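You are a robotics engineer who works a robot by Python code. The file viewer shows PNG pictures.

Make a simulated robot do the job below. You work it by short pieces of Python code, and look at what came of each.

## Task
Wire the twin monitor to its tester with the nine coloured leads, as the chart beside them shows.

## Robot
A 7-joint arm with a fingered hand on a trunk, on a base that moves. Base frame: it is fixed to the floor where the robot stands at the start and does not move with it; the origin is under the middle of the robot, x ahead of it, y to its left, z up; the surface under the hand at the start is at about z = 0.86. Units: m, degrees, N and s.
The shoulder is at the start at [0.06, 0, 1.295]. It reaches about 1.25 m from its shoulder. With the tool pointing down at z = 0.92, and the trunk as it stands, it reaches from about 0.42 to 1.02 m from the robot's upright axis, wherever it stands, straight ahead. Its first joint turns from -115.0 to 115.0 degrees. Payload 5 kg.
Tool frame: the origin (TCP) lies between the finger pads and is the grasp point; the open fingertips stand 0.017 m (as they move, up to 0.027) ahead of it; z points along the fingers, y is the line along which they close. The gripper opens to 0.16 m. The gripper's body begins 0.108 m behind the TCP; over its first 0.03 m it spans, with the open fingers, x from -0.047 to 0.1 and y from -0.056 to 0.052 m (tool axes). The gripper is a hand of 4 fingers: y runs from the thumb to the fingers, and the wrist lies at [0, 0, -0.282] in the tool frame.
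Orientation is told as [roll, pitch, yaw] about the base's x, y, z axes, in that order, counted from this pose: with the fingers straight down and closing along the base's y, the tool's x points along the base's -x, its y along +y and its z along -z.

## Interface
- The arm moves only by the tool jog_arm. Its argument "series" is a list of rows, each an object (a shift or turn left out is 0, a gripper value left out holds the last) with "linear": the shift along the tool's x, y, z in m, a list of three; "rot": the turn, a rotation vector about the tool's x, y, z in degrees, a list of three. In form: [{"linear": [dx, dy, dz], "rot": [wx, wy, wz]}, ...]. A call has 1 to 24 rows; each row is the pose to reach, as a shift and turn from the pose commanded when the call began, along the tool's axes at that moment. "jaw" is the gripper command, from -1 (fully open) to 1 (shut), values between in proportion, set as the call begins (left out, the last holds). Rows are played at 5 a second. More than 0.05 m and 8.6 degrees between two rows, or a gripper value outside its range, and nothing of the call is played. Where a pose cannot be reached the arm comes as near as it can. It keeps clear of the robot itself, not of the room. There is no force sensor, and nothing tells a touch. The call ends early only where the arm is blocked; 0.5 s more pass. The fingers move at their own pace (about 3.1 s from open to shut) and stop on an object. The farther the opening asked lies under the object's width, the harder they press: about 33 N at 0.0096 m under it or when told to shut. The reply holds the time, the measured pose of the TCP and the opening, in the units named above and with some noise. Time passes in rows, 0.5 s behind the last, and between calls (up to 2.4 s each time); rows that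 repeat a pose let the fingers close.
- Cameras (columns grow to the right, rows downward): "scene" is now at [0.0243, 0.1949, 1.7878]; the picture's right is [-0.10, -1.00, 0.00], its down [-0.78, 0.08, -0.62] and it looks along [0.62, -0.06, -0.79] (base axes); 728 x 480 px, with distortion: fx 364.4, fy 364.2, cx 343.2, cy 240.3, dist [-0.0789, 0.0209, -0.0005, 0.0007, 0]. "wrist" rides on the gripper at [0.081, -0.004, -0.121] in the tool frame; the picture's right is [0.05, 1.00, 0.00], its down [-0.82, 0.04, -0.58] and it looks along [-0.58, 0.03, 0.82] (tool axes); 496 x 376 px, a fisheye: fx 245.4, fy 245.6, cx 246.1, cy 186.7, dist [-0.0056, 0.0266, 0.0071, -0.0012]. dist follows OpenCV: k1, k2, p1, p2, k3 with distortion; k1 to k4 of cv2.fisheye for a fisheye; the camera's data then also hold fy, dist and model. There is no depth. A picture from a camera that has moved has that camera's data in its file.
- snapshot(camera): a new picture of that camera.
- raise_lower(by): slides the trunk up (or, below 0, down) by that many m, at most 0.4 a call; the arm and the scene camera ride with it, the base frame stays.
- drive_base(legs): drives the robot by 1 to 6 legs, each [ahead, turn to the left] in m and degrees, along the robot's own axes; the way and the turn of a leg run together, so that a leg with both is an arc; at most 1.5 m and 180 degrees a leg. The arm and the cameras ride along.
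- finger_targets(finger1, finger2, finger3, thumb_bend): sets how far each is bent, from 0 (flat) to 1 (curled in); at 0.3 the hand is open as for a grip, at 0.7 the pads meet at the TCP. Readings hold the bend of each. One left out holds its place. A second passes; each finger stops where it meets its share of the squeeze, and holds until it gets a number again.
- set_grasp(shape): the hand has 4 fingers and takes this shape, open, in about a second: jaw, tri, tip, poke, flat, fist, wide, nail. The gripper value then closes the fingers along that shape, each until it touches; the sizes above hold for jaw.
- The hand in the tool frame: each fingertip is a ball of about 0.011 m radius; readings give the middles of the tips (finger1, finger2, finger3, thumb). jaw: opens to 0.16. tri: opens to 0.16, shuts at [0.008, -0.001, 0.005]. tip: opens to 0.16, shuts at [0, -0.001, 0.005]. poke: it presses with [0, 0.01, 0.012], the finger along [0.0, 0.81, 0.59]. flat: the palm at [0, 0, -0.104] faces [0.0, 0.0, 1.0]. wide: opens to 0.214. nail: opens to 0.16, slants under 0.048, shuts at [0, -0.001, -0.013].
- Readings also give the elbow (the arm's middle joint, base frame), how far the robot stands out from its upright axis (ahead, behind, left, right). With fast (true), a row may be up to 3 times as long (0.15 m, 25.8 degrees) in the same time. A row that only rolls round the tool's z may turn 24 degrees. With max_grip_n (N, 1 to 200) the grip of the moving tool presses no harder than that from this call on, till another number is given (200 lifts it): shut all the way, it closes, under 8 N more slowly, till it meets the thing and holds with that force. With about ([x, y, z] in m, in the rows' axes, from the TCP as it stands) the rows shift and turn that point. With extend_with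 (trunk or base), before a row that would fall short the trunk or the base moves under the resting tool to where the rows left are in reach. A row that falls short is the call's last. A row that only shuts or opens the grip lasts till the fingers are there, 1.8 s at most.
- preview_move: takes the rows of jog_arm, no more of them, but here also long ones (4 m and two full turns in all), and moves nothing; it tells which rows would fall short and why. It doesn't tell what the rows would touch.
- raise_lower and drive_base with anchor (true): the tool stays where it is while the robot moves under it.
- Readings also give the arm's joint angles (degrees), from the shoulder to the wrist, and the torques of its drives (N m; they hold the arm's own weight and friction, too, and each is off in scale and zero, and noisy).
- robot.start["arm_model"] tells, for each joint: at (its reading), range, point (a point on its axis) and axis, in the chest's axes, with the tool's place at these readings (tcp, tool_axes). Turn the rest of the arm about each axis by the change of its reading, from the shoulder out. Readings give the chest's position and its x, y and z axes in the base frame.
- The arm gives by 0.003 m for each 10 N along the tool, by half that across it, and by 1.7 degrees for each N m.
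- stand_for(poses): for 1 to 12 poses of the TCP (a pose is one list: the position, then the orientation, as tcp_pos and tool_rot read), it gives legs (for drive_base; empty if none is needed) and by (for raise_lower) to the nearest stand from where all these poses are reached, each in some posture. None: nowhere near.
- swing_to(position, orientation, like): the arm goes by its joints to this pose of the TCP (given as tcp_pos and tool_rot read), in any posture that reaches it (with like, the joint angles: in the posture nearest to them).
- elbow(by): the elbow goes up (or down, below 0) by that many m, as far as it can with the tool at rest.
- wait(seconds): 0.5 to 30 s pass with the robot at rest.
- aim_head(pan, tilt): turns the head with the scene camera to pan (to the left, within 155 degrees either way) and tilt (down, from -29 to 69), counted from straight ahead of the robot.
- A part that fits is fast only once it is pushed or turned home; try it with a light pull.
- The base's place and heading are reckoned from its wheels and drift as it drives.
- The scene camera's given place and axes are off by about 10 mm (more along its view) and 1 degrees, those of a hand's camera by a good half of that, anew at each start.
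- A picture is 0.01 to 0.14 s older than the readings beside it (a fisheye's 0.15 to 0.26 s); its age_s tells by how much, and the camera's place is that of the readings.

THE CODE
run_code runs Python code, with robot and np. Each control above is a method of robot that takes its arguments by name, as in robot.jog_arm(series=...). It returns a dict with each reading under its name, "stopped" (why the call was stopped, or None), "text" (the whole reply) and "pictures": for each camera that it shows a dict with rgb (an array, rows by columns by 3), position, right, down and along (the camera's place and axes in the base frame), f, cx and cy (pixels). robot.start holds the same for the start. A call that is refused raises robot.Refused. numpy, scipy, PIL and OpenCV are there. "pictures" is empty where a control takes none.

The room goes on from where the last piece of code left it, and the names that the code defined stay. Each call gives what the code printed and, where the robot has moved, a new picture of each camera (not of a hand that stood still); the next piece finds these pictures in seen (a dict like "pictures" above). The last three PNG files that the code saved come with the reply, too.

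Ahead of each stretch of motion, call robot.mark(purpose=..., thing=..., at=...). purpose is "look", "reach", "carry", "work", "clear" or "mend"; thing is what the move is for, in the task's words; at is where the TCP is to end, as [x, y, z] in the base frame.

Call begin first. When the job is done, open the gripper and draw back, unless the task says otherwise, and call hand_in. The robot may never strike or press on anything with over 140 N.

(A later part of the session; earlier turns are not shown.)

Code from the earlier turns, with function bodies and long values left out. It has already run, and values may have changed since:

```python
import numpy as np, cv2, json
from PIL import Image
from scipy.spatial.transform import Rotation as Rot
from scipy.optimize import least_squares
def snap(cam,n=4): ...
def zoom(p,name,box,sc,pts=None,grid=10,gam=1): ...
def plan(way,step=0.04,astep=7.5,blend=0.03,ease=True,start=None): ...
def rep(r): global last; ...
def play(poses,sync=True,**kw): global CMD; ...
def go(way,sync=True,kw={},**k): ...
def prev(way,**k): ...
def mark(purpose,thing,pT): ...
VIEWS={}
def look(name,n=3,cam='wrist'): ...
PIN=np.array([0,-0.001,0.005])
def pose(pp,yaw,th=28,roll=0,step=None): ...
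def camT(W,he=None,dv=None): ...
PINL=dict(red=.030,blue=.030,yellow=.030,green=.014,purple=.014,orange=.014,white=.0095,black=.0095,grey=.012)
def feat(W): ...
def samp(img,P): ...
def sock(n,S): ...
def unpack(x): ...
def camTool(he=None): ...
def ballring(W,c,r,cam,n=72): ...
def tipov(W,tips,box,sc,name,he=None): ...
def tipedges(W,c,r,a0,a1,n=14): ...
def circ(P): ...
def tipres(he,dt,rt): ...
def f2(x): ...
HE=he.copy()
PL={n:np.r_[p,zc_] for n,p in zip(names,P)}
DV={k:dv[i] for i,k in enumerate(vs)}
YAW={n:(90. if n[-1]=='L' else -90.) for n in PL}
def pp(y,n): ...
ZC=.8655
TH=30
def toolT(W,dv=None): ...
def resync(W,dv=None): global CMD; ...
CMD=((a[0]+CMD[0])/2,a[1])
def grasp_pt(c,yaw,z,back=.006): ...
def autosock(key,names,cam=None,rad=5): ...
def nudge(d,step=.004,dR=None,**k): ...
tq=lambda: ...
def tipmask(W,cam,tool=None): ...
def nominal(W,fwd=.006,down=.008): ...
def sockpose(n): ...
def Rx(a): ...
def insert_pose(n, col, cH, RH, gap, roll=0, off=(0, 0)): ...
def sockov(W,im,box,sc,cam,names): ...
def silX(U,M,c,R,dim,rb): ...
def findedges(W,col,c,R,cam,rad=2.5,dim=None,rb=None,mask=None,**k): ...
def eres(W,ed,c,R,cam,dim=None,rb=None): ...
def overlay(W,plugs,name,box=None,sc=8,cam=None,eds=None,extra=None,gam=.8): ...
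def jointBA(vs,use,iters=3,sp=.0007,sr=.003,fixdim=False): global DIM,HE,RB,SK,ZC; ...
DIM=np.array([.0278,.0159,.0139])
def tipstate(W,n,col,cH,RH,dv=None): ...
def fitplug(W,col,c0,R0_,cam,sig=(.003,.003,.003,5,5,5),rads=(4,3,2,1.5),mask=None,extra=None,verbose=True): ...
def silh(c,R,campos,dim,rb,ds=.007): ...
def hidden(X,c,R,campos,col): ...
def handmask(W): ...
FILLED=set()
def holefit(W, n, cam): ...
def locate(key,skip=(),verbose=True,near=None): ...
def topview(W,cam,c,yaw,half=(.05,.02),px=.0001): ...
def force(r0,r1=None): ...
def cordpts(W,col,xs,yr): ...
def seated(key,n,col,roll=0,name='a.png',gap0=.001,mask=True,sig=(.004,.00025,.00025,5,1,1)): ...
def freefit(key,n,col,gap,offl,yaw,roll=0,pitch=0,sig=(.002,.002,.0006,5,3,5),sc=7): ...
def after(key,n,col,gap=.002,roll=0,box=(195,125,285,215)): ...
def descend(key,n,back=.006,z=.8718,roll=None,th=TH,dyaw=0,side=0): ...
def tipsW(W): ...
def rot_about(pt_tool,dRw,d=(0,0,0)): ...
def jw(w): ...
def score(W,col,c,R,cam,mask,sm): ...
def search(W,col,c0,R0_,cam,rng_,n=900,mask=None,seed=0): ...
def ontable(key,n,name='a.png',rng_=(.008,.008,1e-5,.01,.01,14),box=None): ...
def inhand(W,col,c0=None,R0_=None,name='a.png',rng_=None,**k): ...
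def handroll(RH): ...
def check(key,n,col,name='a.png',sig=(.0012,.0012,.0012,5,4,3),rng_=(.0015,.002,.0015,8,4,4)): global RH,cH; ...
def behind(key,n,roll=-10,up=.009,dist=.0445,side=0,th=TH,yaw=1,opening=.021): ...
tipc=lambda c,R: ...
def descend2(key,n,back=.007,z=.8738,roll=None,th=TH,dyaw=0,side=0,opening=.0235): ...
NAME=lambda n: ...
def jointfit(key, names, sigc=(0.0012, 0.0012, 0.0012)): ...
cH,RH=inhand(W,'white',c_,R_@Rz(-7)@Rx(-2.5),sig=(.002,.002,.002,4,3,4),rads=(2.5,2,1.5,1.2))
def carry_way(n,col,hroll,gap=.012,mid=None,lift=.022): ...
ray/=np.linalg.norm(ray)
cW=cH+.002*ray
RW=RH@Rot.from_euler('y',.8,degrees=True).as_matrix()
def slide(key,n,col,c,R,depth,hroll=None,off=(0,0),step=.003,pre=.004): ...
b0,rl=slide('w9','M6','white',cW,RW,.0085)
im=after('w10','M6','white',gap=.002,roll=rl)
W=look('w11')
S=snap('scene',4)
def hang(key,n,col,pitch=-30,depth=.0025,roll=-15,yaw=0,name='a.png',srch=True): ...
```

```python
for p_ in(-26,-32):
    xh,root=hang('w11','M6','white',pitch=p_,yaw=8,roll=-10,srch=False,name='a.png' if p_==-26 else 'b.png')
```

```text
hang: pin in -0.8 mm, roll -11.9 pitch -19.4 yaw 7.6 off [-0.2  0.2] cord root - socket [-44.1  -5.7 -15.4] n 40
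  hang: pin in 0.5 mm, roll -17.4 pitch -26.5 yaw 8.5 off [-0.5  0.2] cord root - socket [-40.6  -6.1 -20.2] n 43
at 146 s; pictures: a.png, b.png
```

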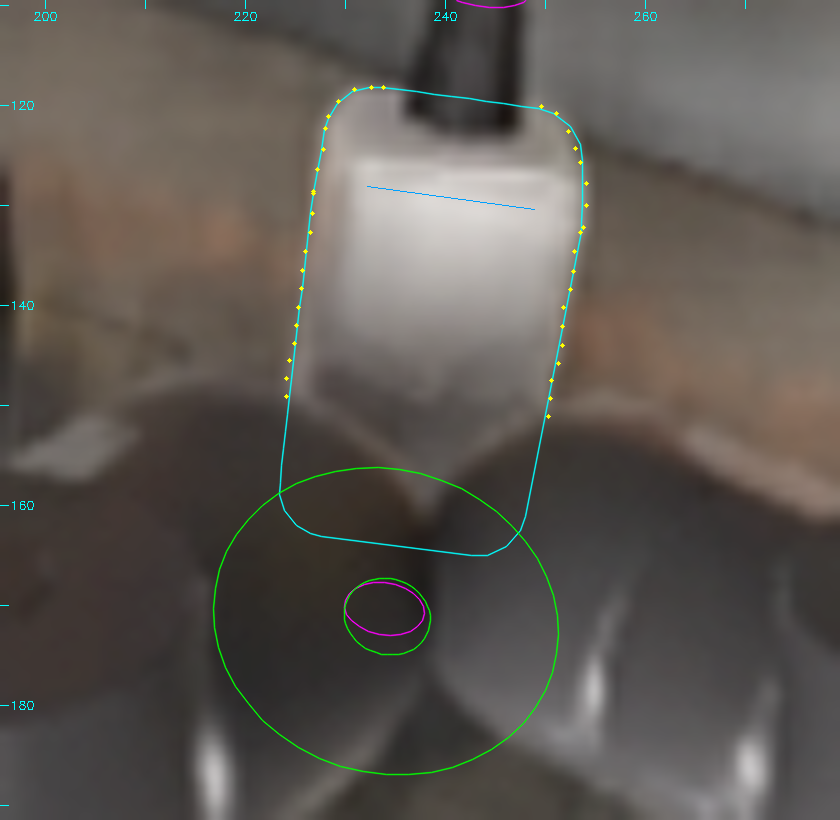

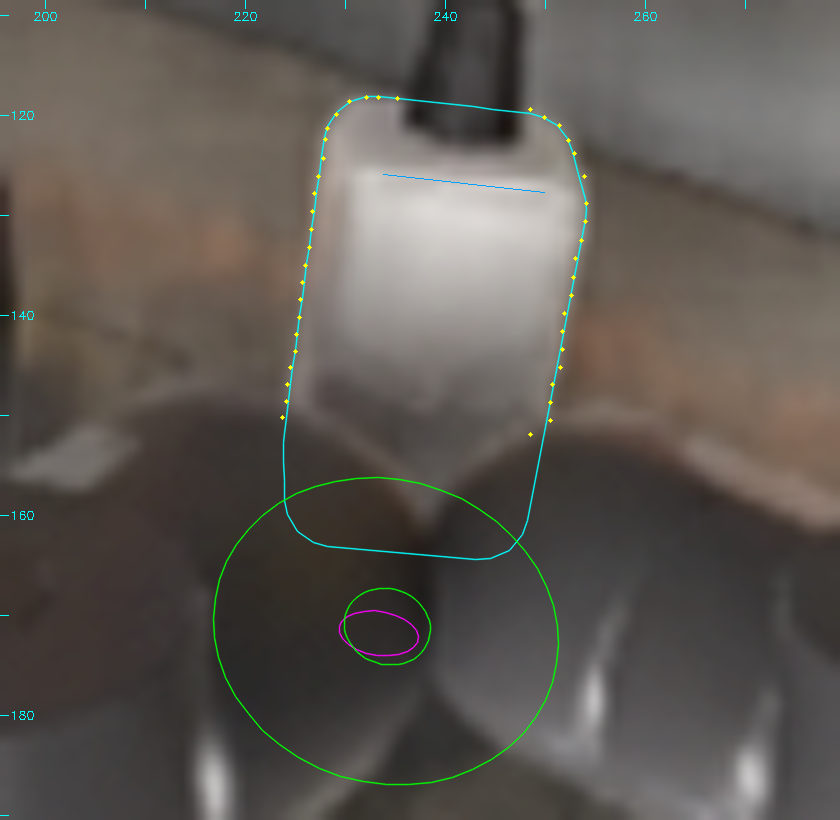

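```python
s,_=sockpose('M6'); resync(VIEWS['w11'],DV['w11']); b0=last
way=[pose(s+[-.040,-.002,.009],4,30,-10,step=.012),pose(s+[-.049,-.0045,-.004],0,30,-5,step=.008)]
mark('mend','white lead, monitor plug',way[-1][0])
go(way,sync=False,kw=dict(jaw=jw(.011),max_grip_n=30)); force(b0)
W=look('w12'); dv=locate('w12',skip=['M6']); a=toolT(W,dv); print('pinch-socket',((a[0]+a[1]@PIN-s)*1000).round(1))
xh,root=hang('w12','M6','white',pitch=-28,yaw=8,roll=-15)
```

```text
t 147.5 T [0.8205 0.5458 0.9136] q [-25.1, 32.3, 7.6, 108.2, -58.6, 27.0, -9.8] bend [0.02, 0.68, 0.02, 0.67] stop None []
   err mm [-1.4006  0.8987  2.4201] deg 0.19
   force on hand (u,v,z) N [-0.9  1.7  1.8]
locate ['T0', 'T1', 'T2', 'T3'] dv [ 0.4  0.2  0.   0.5 -0.7  2.7] res px 0.05
pinch-socket [-49.2  -3.3  -3.2]
  hang: pin in -0.2 mm, roll -19.2 pitch -29.7 yaw 5.4 off [-0.   0.8] cord root - socket [-40.3  -3.4 -22.2] n 31
at 148 s; pictures: scene, wrist, a.png
```

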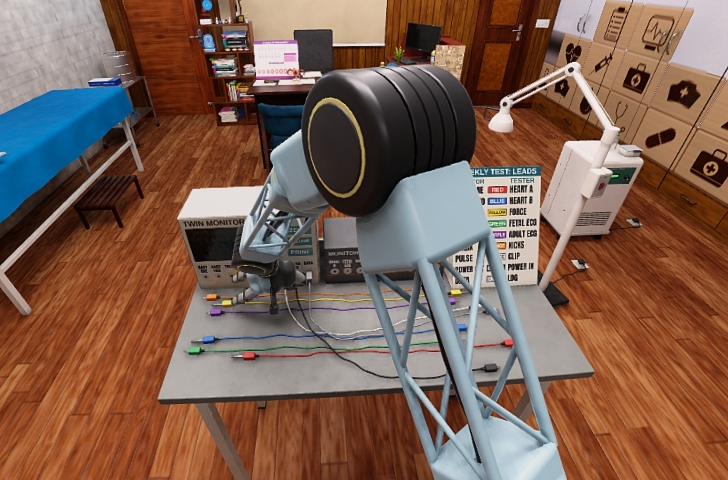

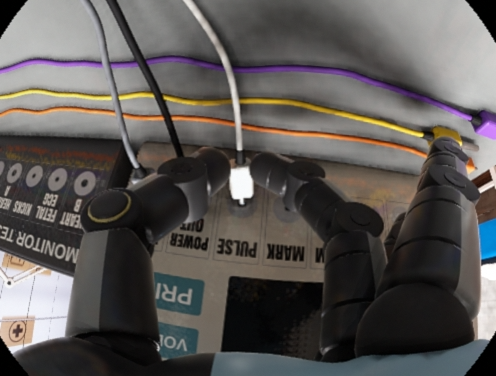

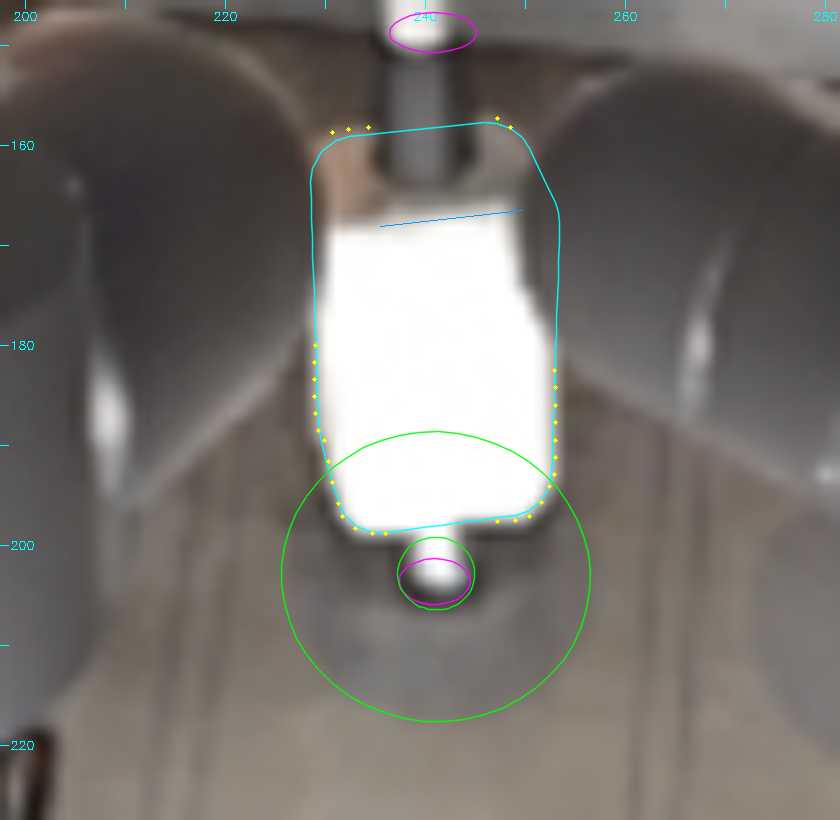

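```python
resync(VIEWS['w12'],DV['w12']); b0=last
way=[pose(s+[-.047,-.0037,-.019],-1,30,-3,step=.007),pose(s+[-.0415,-.0037,-.0240],-1,30,-2,step=.004)]
mark('mend','white lead, monitor plug',way[-1][0])
go(way,sync=False); force(b0)
W=look('w13'); dv=locate('w13',skip=['M6']); a=toolT(W,dv); print('pinch-socket',((a[0]+a[1]@PIN-s)*1000).round(1))
xh,root=hang('w13','M6','white',pitch=-30,yaw=5,roll=-19,srch=False)
```

```text
t 149.0 T [0.8266 0.545  0.8925] q [-25.1, 33.9, 6.2, 108.3, -59.6, 23.4, -6.6] bend [0.02, 0.68, 0.02, 0.67] stop None []
   err mm [-2.8972 -0.5046  1.254 ] deg 0.49
   force on hand (u,v,z) N [-3.2 -0.4  1.6]
locate ['M5', 'T1', 'T2'] dv [ 0.2 -0.2  0.1 -1.3 -0.5  0.3] res px 0.04
pinch-socket [-43.6  -4.4 -22.9]
  hang: pin in -1.0 mm, roll -18.7 pitch -27.8 yaw 6.9 off [0.2 0.7] cord root - socket [-41.5  -4.3 -21.4] n 58
at 149 s; pictures: scene, wrist, a.png
```

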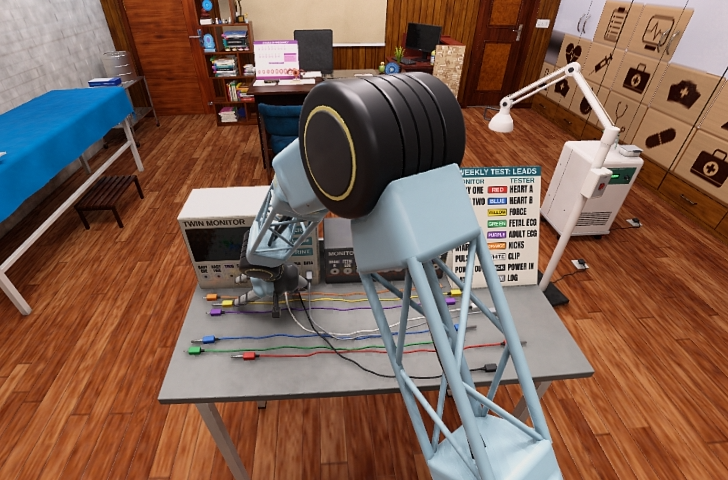

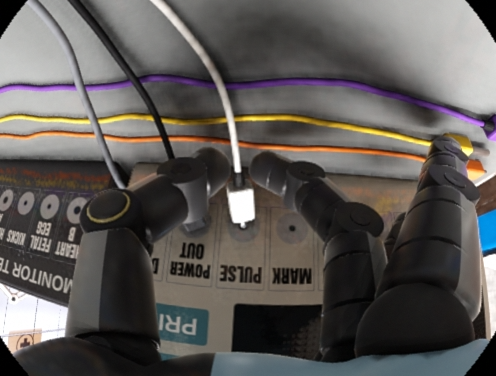

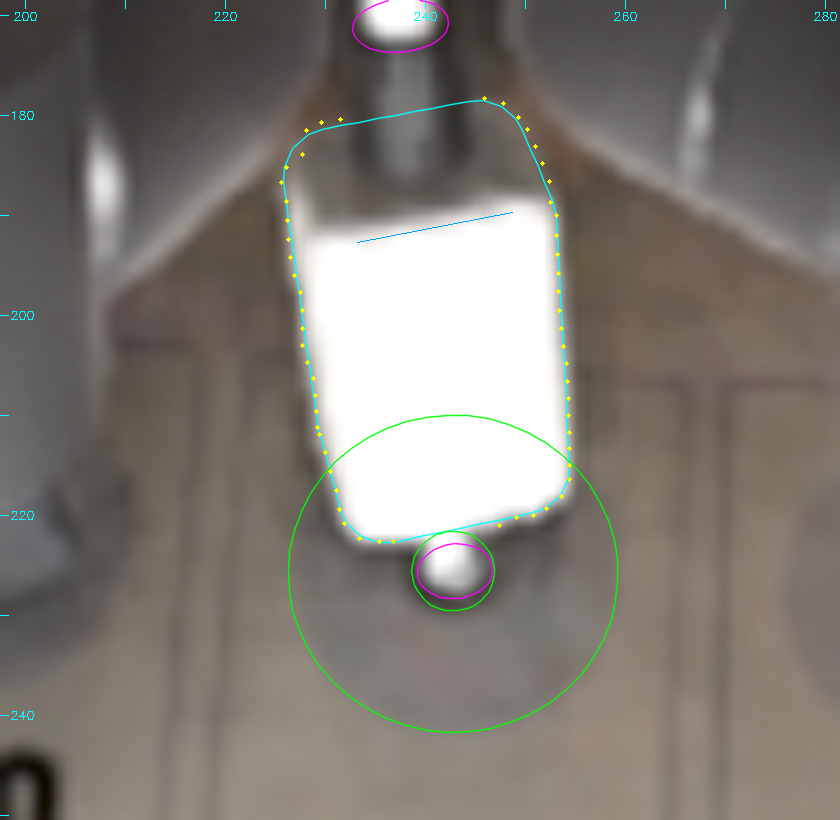

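```python
play([(CMD[0]+[.0006,.0003,0],CMD[1])]*2,sync=False,jaw=jw(.002),max_grip_n=6); force(b0)
W=look('w14'); dv=locate('w14',skip=['M6']); a=toolT(W,dv); print('pinch-socket',((a[0]+a[1]@PIN-s)*1000).round(1),last['fingertips'])
xh,root=hang('w14','M6','white',pitch=-29,yaw=6,roll=-19,srch=False,name=None); zoom(W,'a.png',(190,135,290,240),9,gam=.7)
```

```text
t 150.3 T [0.8269 0.5451 0.892 ] q [-25.1, 34.1, 6.1, 108.2, -59.6, 23.4, -6.7] bend [0.1, 0.7, 0.12, 0.7] stop None []
   err mm [-3.1834 -0.7657  0.754 ] deg 0.49
   force on hand (u,v,z) N [-3.5 -1.9  1.8]
locate ['M5', 'T0', 'T1', 'T2'] dv [ 1.  -0.9 -0.2  1.1 -0.2 -0.3] res px 0.06
pinch-socket [-42.2  -4.1 -24.7] [[0.0301, 0.114, -0.0066], [0.0, 0.0111, 0.0064], [-0.0305, 0.1114, -0.0038], [-0.0009, -0.0131, 0.0042]]
  hang: pin in -0.0 mm, roll -19.2 pitch -29.7 yaw 4.8 off [0.  0.2] cord root - socket [-40.1  -2.9 -22.8] n 47
at 150 s; pictures: scene, wrist, a.png
```

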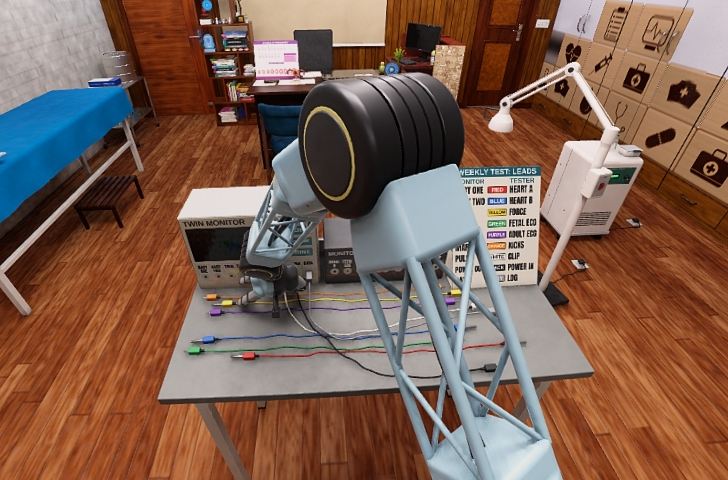

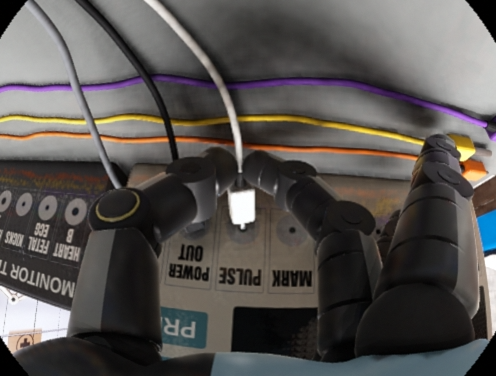

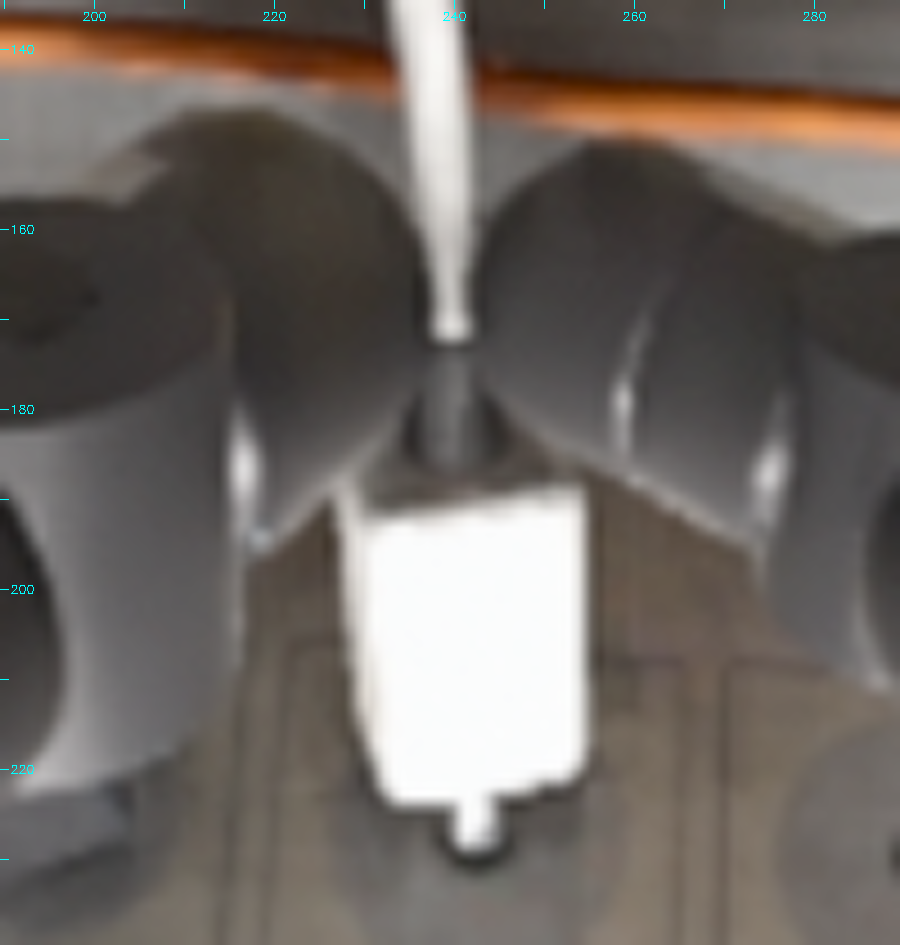

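```python
def arc(n,p0,end=.043,roll0=-2,roll1=-10,yaw0=-1,yaw1=3,th=30,side=.0007,step=.004):
    s,Rs_=sockpose(n); an0=np.arctan2(-p0[2],-p0[0]); r0=np.hypot(p0[0],p0[2]); way=[]
    for f in np.linspace(0,1,7)[1:]:
        an=an0*(1-f)-.012*f; r=r0+(end-r0)*f
        way.append(pose(s+[-r*np.cos(an),p0[1]*(1-f)+side*f,-r*np.sin(an)],yaw0+(yaw1-yaw0)*f,th,roll0+(roll1-roll0)*f,step=step))
    return way
p0=CMD[0]+CMD[1]@PIN-s; print(p0)
way=arc('M6',p0); mark('mend','white lead, monitor plug',way[-1][0])
go(way,sync=False); force(b0)
im=after('w15','M6','white',gap=.006,roll=-19); Image.fromarray(im).save('a.png')
```

```text
[-0.0409 -0.0034 -0.024 ]
t 152.3 T [0.8231 0.551  0.9163] q [-25.6, 33.3, 8.5, 106.1, -58.1, 31.3, -14.8] bend [0.18, 0.7, 0.27, 0.7] stop None []
   err mm [-4.8045  0.6554  0.7399] deg 0.73
   force on hand (u,v,z) N [-5.5 -0.8  1.3]
   tool-CMD [-2.9  0.1 -1.3] pinch-socket [-45.9   0.8  -0.8] [0.0, 0.0111, 0.0064] [-0.0009, -0.0131, 0.0042] nsock 4 dv [ 0.   0.1 -0.6  1.3  1.8  1.4]
fit white n 26 res 0.1 d mm [1.  0.8 0.1] deg [ 2.8 -0.1 -0.9] tip sd [0.9 0.2 0.4]
   w15 front face (in,left,up) [-5.   0.6 -0. ] rpy [-16.2  -0.4  -0.8]
at 152 s; pictures: scene, wrist, a.png
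```

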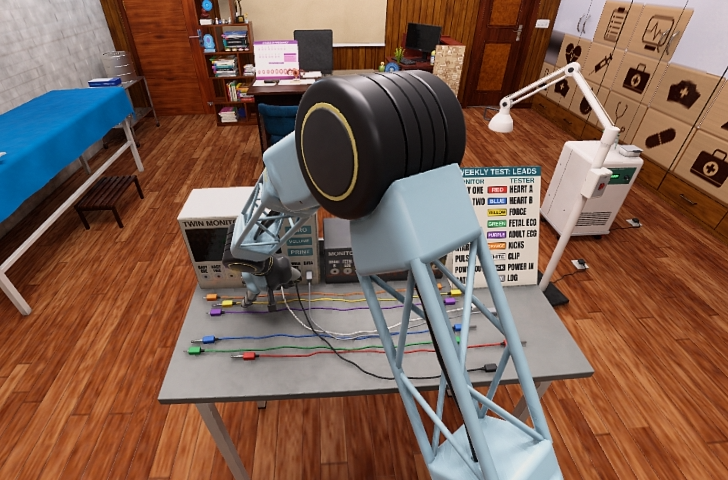

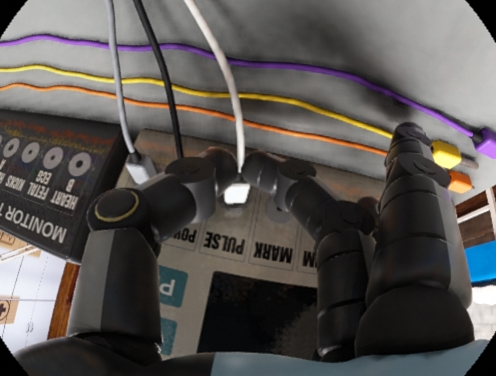

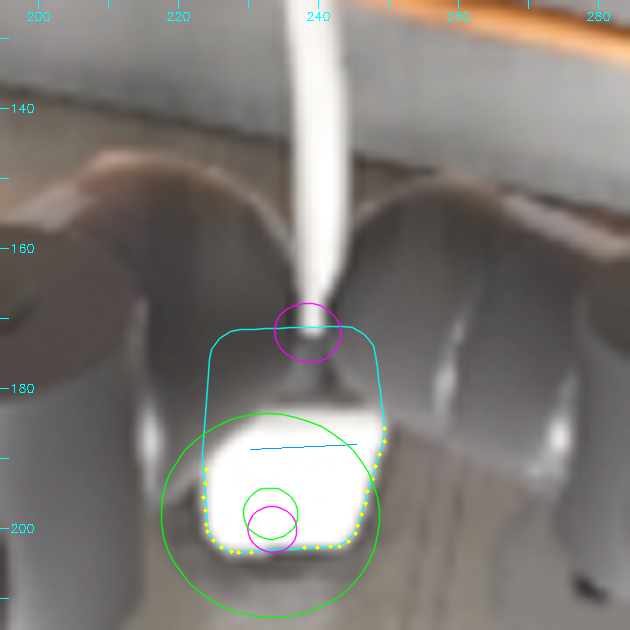

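```python
mark('work','white lead, monitor plug',CMD[0]+[.012,0,0])
go([(CMD[0]+[.0125,-0.0003,0.0008],CMD[1],.0025)],sync=False,kw=dict(jaw=jw(.003),max_grip_n=30)); force(b0)
im=after('w16','M6','white',gap=.001,roll=-18); Image.fromarray(im).save('a.png')
```

```text
t 154.1 T [0.8311 0.5499 0.9176] q [-25.2, 33.7, 8.6, 105.2, -57.8, 31.6, -15.8] bend [0.19, 0.7, 0.27, 0.7] stop None []
   err mm [-9.2296 -0.1788  1.2399] deg 0.44
   force on hand (u,v,z) N [-17.2  -1.8   1.7]
   tool-CMD [-8.8  0.1 -0.4] pinch-socket [-39.3   0.5   0.9] [-0.0001, 0.0101, 0.0062] [-0.0009, -0.0131, 0.0042] nsock 4 dv [ 0.2 -0.2 -0.1  1.  -0.1  1.6]
fit white n 22 res 0.12 d mm [2.6 0.7 0.2] deg [ 2.2 -0.3 -1.3] tip sd [0.9 0.3 0.5]
   w16 front face (in,left,up) [1.6 0.5 0.1] rpy [-15.8  -0.6  -1.2]
at 154 s; pictures: scene, wrist, a.png
```

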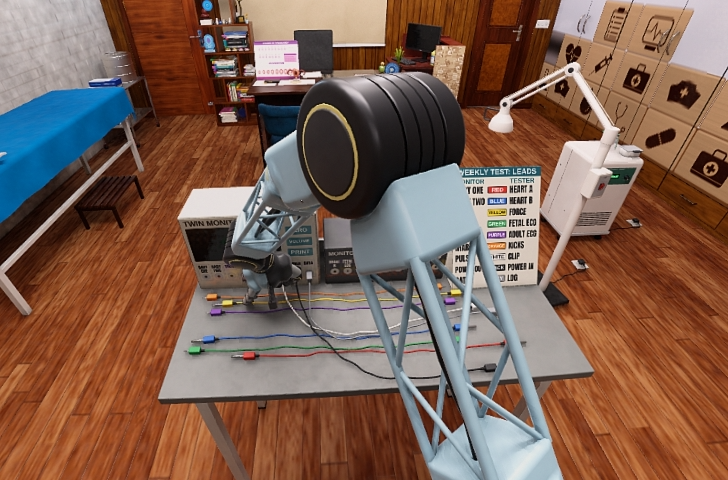

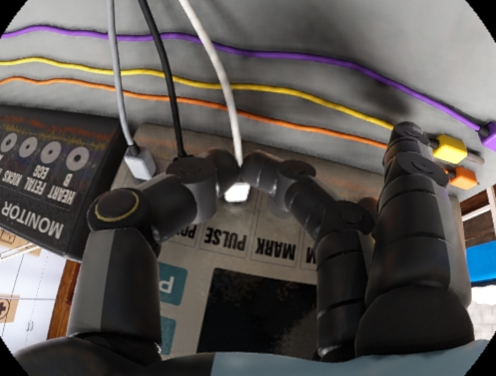

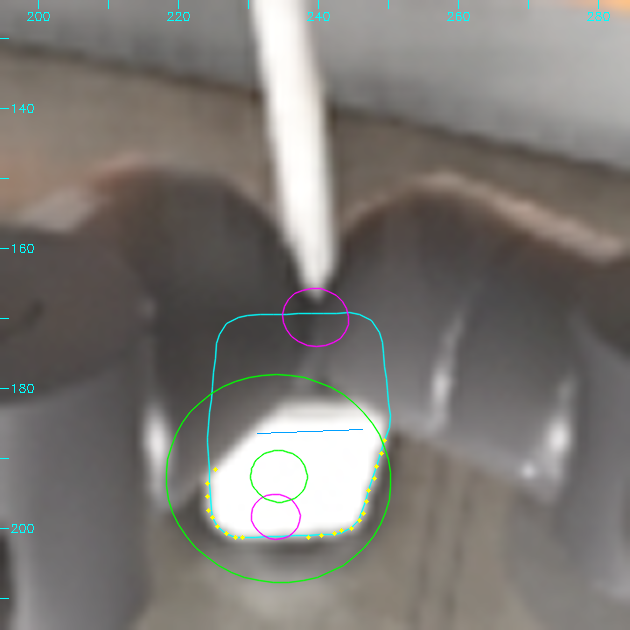

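```python
mark('work','white lead, monitor plug',CMD[0]+[-.0135,0,0])
go([(CMD[0]+[-.0135,0,0],CMD[1],.005)],sync=False,kw=dict(max_grip_n=10)); force(b0)
im=after('w17','M6','white',gap=.0,roll=-16); Image.fromarray(im).save('a.png')
S=snap('scene',4); zoom(S,'b.png',(240,250,340,320),10)
```

```text
t 155.6 T [0.8271 0.5492 0.9172] q [-26.1, 33.2, 7.8, 106.2, -58.9, 31.0, -14.0] bend [0.22, 0.7, 0.27, 0.7] stop None []
   err mm [ 0.2768 -0.8649  0.8399] deg 0.38
   force on hand (u,v,z) N [ 3.9  1.1 -0.4]
   tool-CMD [0.3 0.1 0.1] pinch-socket [-43.7   0.5   1.4] [0.0002, 0.0099, 0.0063] [-0.0009, -0.0131, 0.0042] nsock 4 dv [ 0.  -0.1 -0.2  0.7  0.6  0.7]
fit white n 24 res 0.18 d mm [1.3 1.  0.2] deg [-0.2 -0.3 -0.5] tip sd [0.9 0.2 0.5]
   w17 front face (in,left,up) [1.3 0.9 0. ] rpy [-16.2  -0.4  -0.4]
at 156 s; pictures: scene, wrist, a.png, b.png
```

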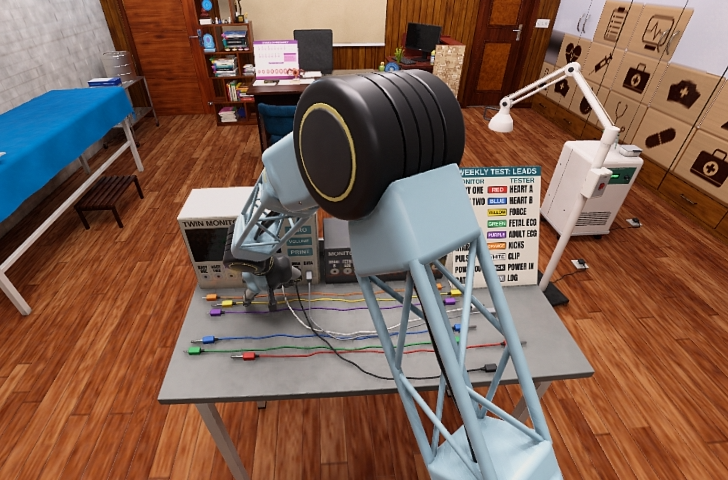

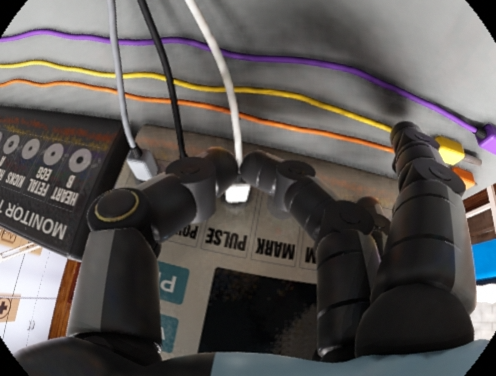

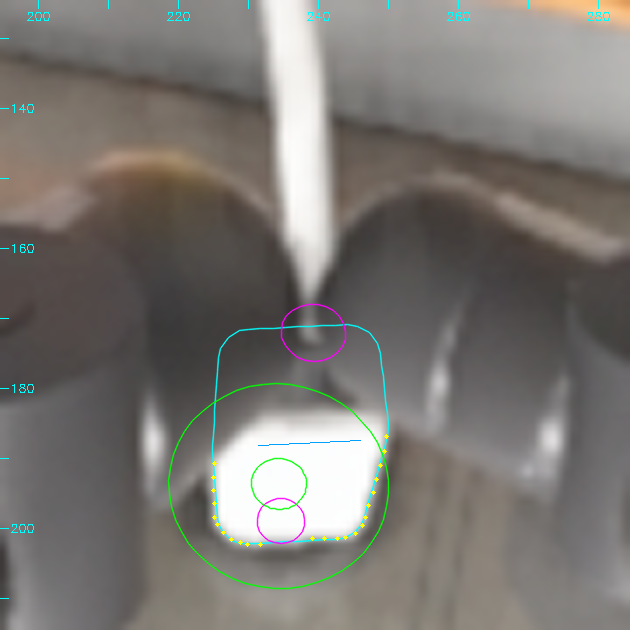

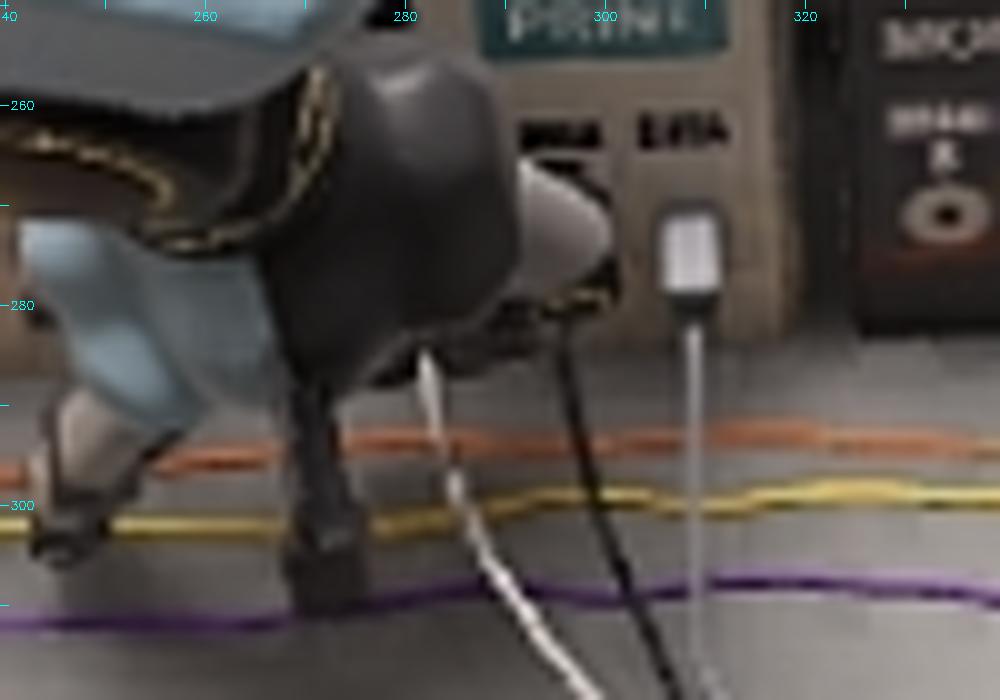

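```python
FILLED.add('M6')
resync(VIEWS['w17'],DV['w17']); pin=CMD[0]+CMD[1]@PIN
c=PL['orangeL']; g=np.r_[c[:2]-[.003,0],.8745+.015]
way=[pose(pin+[-.002,0,.022],3,30,-8,step=.012),pose([.822,.62,.935],12,30,0,step=.035),pose(g+[-.006,-.015,.02],28,TH,0),pose(g,30,TH,0,step=.015)]
prev(way)
mark('reach','orange lead, monitor plug',way[-1][0])
play([CMD]+plan(way),sync=False,jaw=jw(.020),max_grip_n=30)
W=look('o1'); locate('o1'); ontable('o1','orangeL');
```

```text
11 rows
every row is in reach
fingertips at the last pose, as now bent (base frame): [[1.04, 0.415, 0.877], [1.076, 0.327, 0.887], [1.094, 0.413, 0.904], [1.076, 0.304, 0.89]]
t 159.1 T [0.8328 0.7473 0.8928] q [-20.1, 43.6, 25.0, 93.4, -53.9, 24.1, -39.4] bend [0.05, 0.65, 0.02, 0.65] stop None []
   err mm [-0.7449 -0.6449 -1.0301] deg 0.45
locate ['M0', 'M3', 'M4'] dv [ 0.1  1.   0.2  0.8 -0.7  2.9] res px 0.02
fit orange n 64 res 0.09 d mm [-1.3  1.2  0.6] deg [-0.9 -0.5 -3.4] tip sd [0.2 0.4 0.3]
   orangeL [0.8391 0.7501 0.8655] 89.8 pinch [0.8357 0.7486 0.8878] tool-CMD [-0.4  0.3 -1.7] 0.55
at 159 s; pictures: scene, wrist, a.png
```

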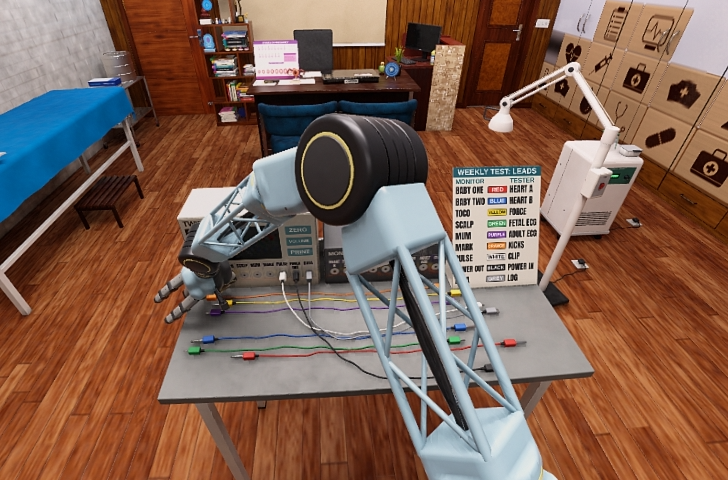

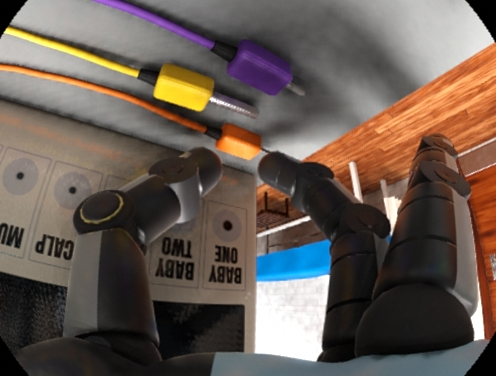

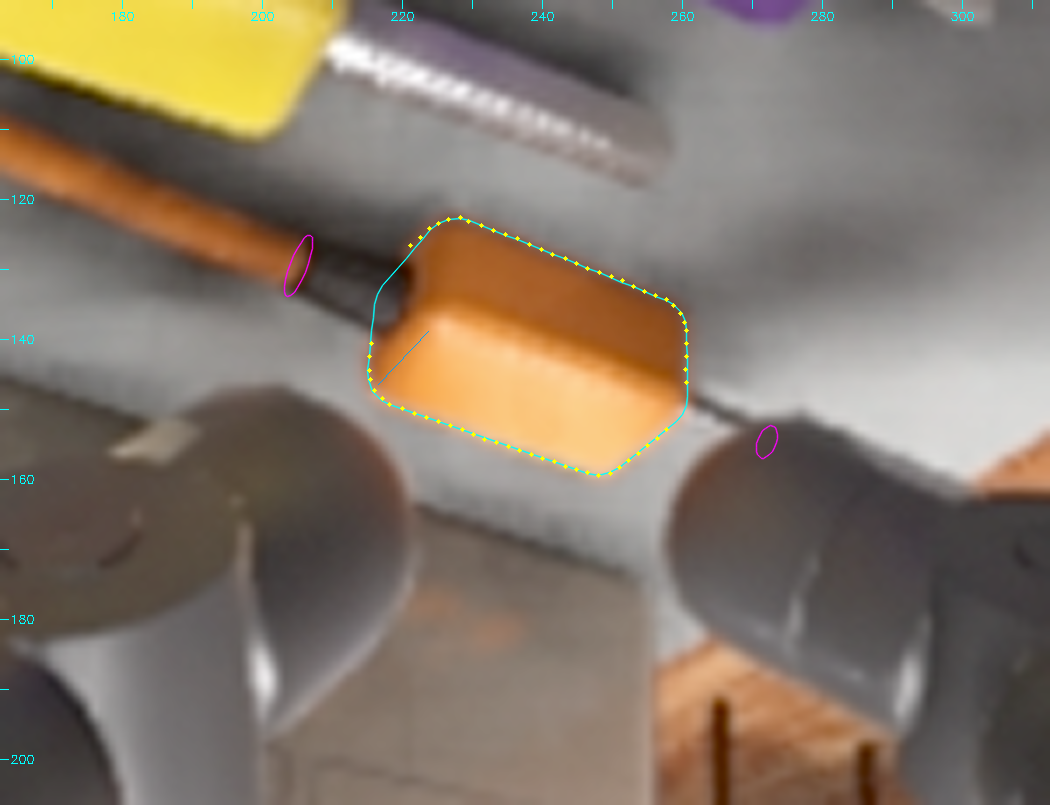

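```python
resync(VIEWS['o1'],DV['o1']); b0=last
g=np.array([.8390,.7505,.8738])
way=[pose(g+[0,0,.009],28,TH,0,step=.006),pose(g,28,TH,0,step=.004)]
mark('reach','orange lead, monitor plug',way[-1][0])
go(way,sync=False,kw=dict(jaw=jw(.031))); force(b0)
W=look('o2'); locate('o2'); ontable('o2','orangeL',rng_=(.002,.002,1e-5,.01,.01,3)); print(last['fingertips'])
```

```text
t 160.3 T [0.8351 0.7493 0.879 ] q [-22.6, 44.3, 21.8, 93.2, -55.4, 22.5, -35.1] bend [0.05, 0.62, 0.02, 0.62] stop None []
   err mm [-1.2565 -0.9112  0.8699] deg 0.2
   force on hand (u,v,z) N [ 2.1  2.4 -2.1]
locate ['M1', 'M4'] dv [-0.3  0.5 -0.   0.3  0.3  1.3] res px 0.03
fit orange n 67 res 0.1 d mm [-1.2  1.2  0.9] deg [-1.1 -0.1 -1.2] tip sd [0.2 0.4 0.3]
   orangeL [0.8387 0.75   0.8658] 89.1 pinch [0.8399 0.75   0.8746] tool-CMD [ 0.9 -0.5  0.8] 0.08
[[0.0295, 0.1186, -0.0104], [0.0003, 0.026, 0.0054], [-0.0293, 0.1247, -0.0153], [-0.0004, -0.0286, 0.0043]]
at 160 s; pictures: scene, wrist, a.png
```

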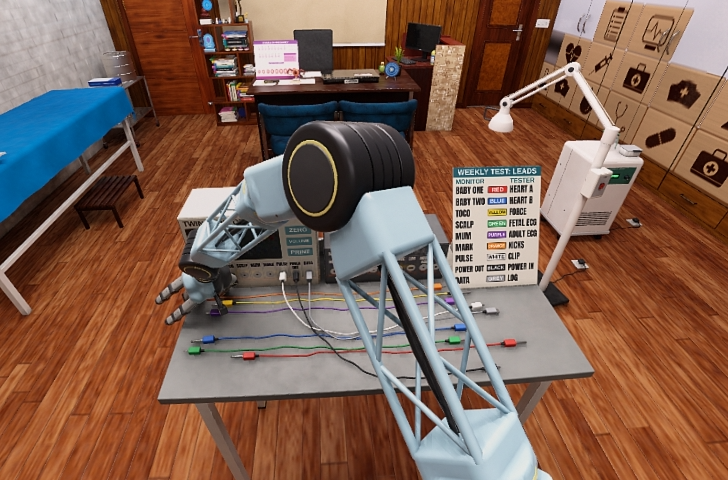

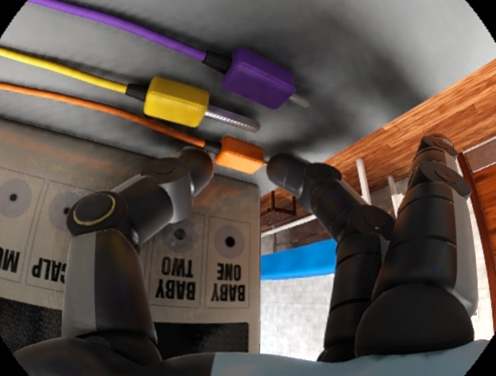

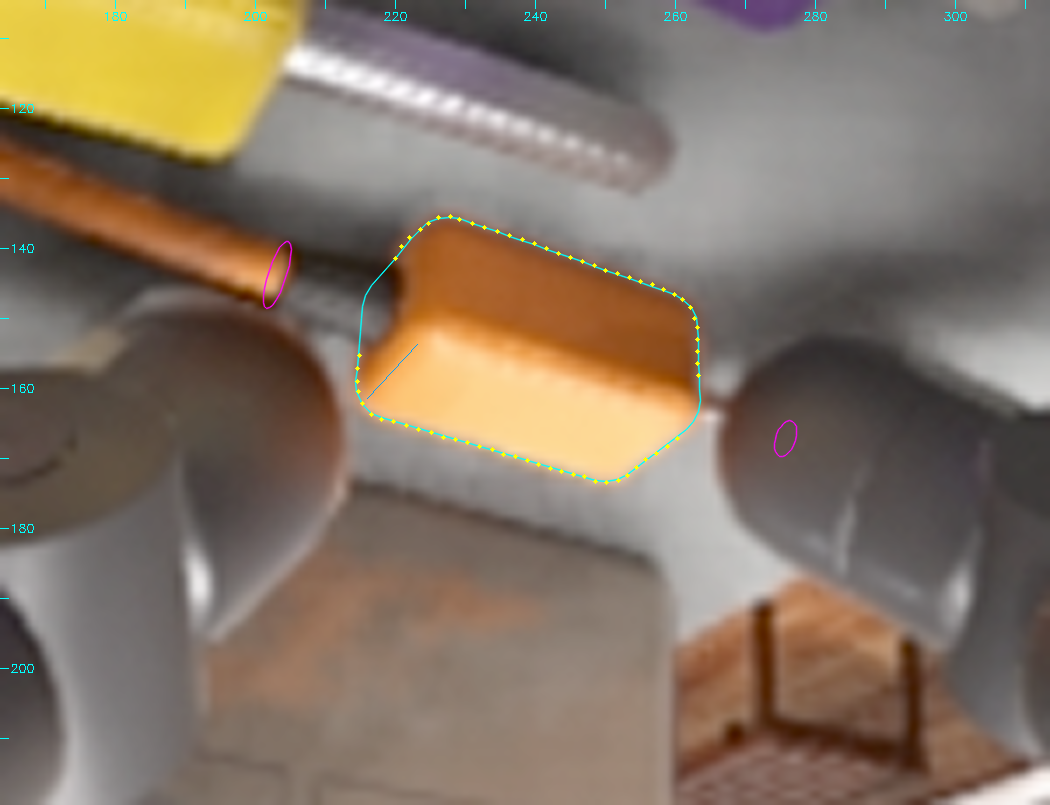

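```python
b0=last
play([(CMD[0]+[-.0004,0,-.0006],CMD[1])]*3,sync=False,jaw=jw(.016),max_grip_n=5); force(b0)
W=look('o3'); locate('o3'); ontable('o3','orangeL',rng_=(.002,.002,1e-5,.01,.01,8)); print(last['fingertips'])
```

```text
t 161.4 T [0.8356 0.7492 0.8791] q [-22.7, 44.2, 21.6, 93.4, -55.5, 22.4, -34.9] bend [0.11, 0.63, 0.12, 0.62] stop None []
   err mm [-0.2761 -0.9667  1.5699] deg 0.22
   force on hand (u,v,z) N [-0.6 -1.7  2.2]
locate ['M1', 'M4'] dv [ 1.2 -0.9 -0.1 -0.6 -0.6 -2. ] res px 0.15
fit orange n 61 res 0.11 d mm [-1.   1.6  1.4] deg [-0.6  0.2 -2.2] tip sd [0.3 0.4 0.3]
   orangeL [0.8377 0.7495 0.8662] 85.2 pinch [0.8391 0.7495 0.8737] tool-CMD [ 0.5 -1.   0.5] 0.28
[[0.0298, 0.1129, -0.0055], [0.001, 0.0239, 0.0064], [-0.0303, 0.1137, -0.0051], [0.0007, -0.0271, 0.0037]]
at 162 s; pictures: scene, wrist, a.png
```

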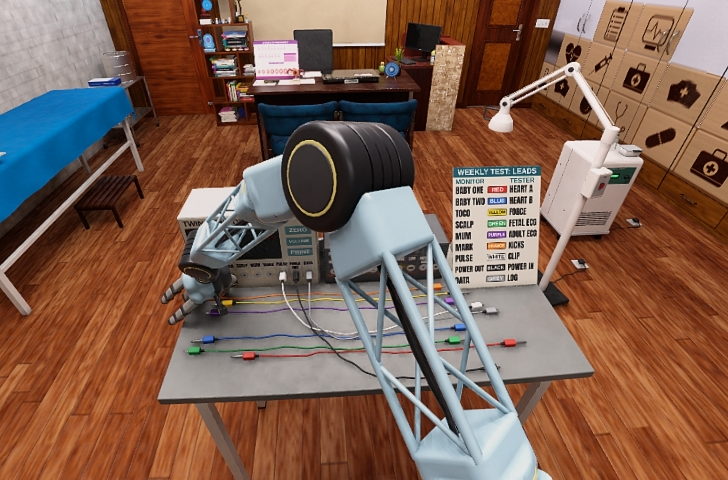

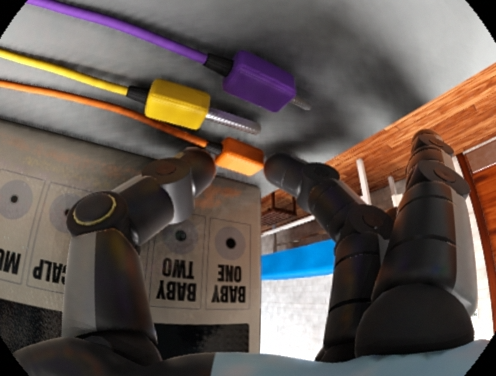

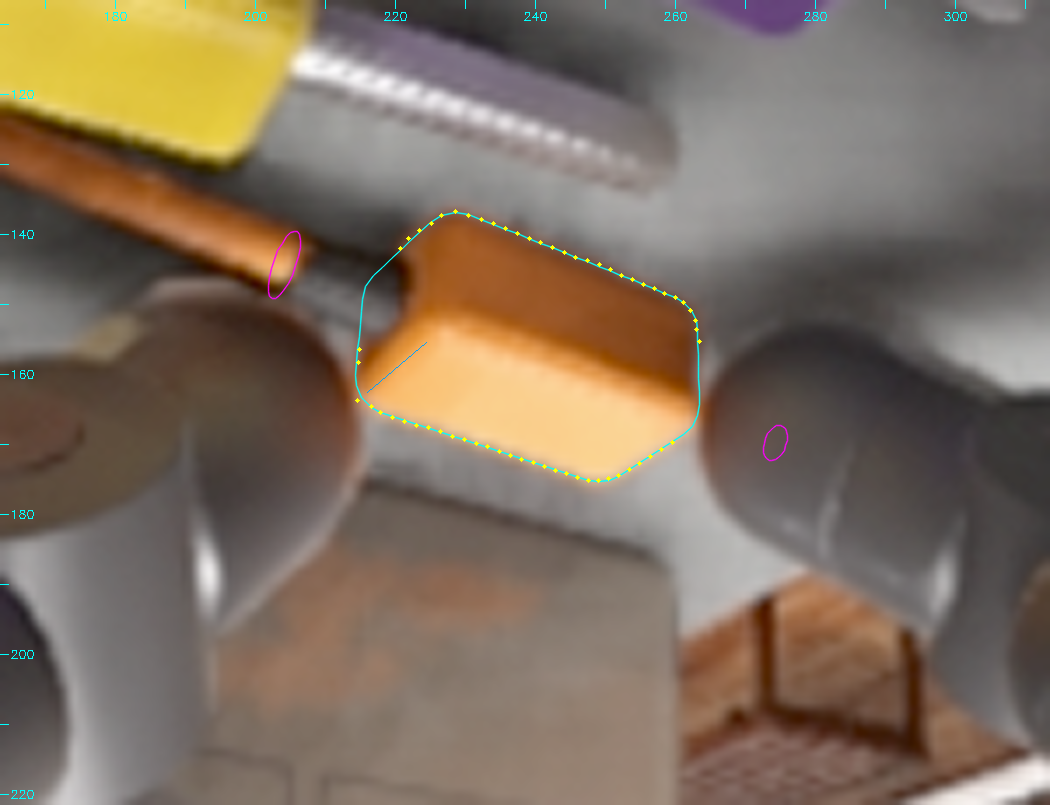

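```python
pin=CMD[0]+CMD[1]@PIN; z0=pin[2]
way=[pose(pin+[-.001,0,.010],28,TH,0,step=.005),pose(pin+[-.008,0,.042],28,TH,0,step=.014),pose([.755,.757,z0+.042],31,TH,0,step=.025),pose([.742,.762,z0+.012],33,TH,0,step=.015),pose([.742,.763,z0+.0015],33,TH,0,step=.006)]
mark('carry','orange lead, monitor plug',way[-1][0])
go(way,sync=False); force(b0)
PL['orangeL']=np.array([.742,.763,ZC]); YAW['orangeL']=90
W=look('o4'); ontable('o4','orangeL',rng_=(.004,.004,1e-5,.01,.01,15)); print(last['fingertips'])
```

```text
t 165.3 T [0.7384 0.7637 0.8793] q [-30.5, 37.8, 16.2, 104.7, -60.7, 16.2, -25.9] bend [0.09, 0.63, 0.14, 0.62] stop None []
   err mm [-0.9976  1.1877  0.2699] deg 0.32
   force on hand (u,v,z) N [-4.1 -2.6  5.9]
fit orange n 65 res 0.12 d mm [-0.2  0.8  0.5] deg [-0.9 -0.5 -0.3] tip sd [0.3 0.4 0.3]
   orangeL [0.7418 0.7648 0.8654] 89.7 pinch [0.7423 0.7642 0.874 ] tool-CMD [ 0.3  1.2 -0.7] 0.23
[[0.0298, 0.1158, -0.0058], [-0.0003, 0.0252, 0.0059], [-0.0307, 0.1106, -0.0029], [0.0007, -0.0271, 0.0037]]
at 165 s; pictures: scene, wrist, a.png
```

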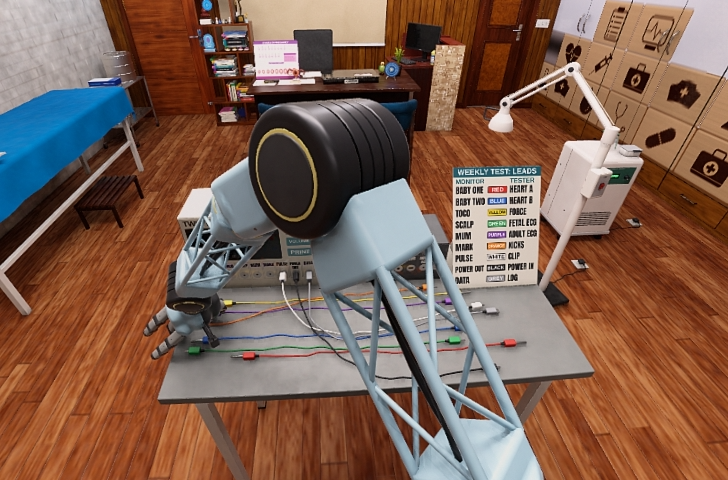

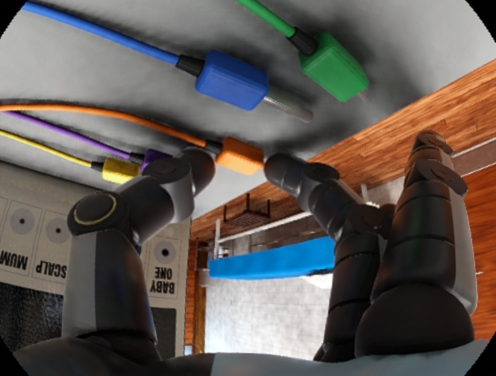

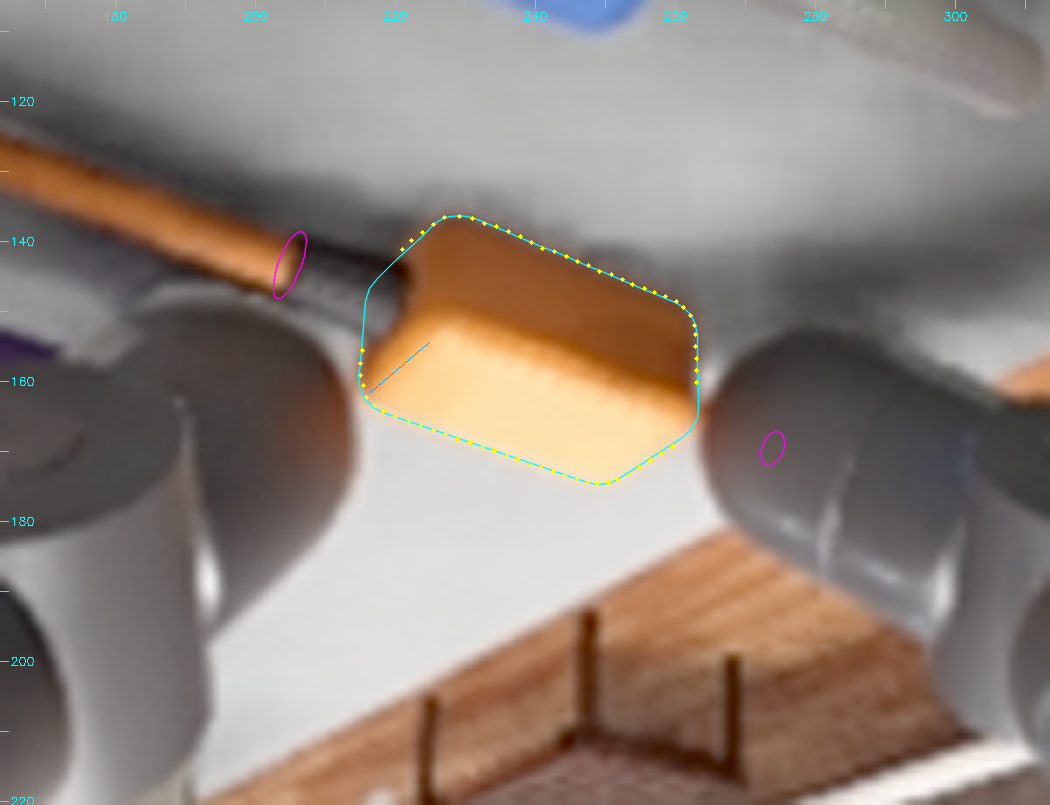

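```python
pin=CMD[0]+CMD[1]@PIN; g=grasp_pt(PL['orangeL'],90,.8745+.012,.008)
way=[pose(pin+[0,0,.012],38,TH,1,step=.008),pose(g+[0,0,.003],80,TH,2),pose(g,96,TH,2)]
mark('reach','orange lead, monitor plug',way[-1][0])
play([CMD]+plan(way),sync=False,jaw=jw(.032),max_grip_n=30)
W=look('o5'); jointfit('o5',['purpleL','blueL','greenL']); ontable('o5','orangeL',rng_=(.006,.006,1e-5,.01,.01,20)); print(last['fingertips'])
```

```text
t 168.2 T [0.7391 0.7533 0.8914] q [10.5, 67.0, 71.1, 92.6, -49.6, 44.9, -119.8] bend [0.02, 0.62, 0.01, 0.62] stop None []
   err mm [-2.0771 -0.9463  0.5376] deg 0.38
dv [-0.1 -0.6 -1.1 -1.1 -0.4 -0.3]
fit orange n 54 res 0.1 d mm [ 1.2  0.1 -0.8] deg [0.2 0.  3.1] tip sd [0.5 0.2 0.3]
   orangeL [0.7401 0.7653 0.864 ] 95.8 pinch [0.7419 0.7561 0.8853] tool-CMD [ 0.1 -0.7 -1.2] 0.39
[[0.03, 0.124, -0.0149], [0.0005, 0.0273, 0.0063], [-0.0299, 0.1249, -0.0149], [0.0, -0.029, 0.0044]]
at 168 s; pictures: scene, wrist, a.png
```

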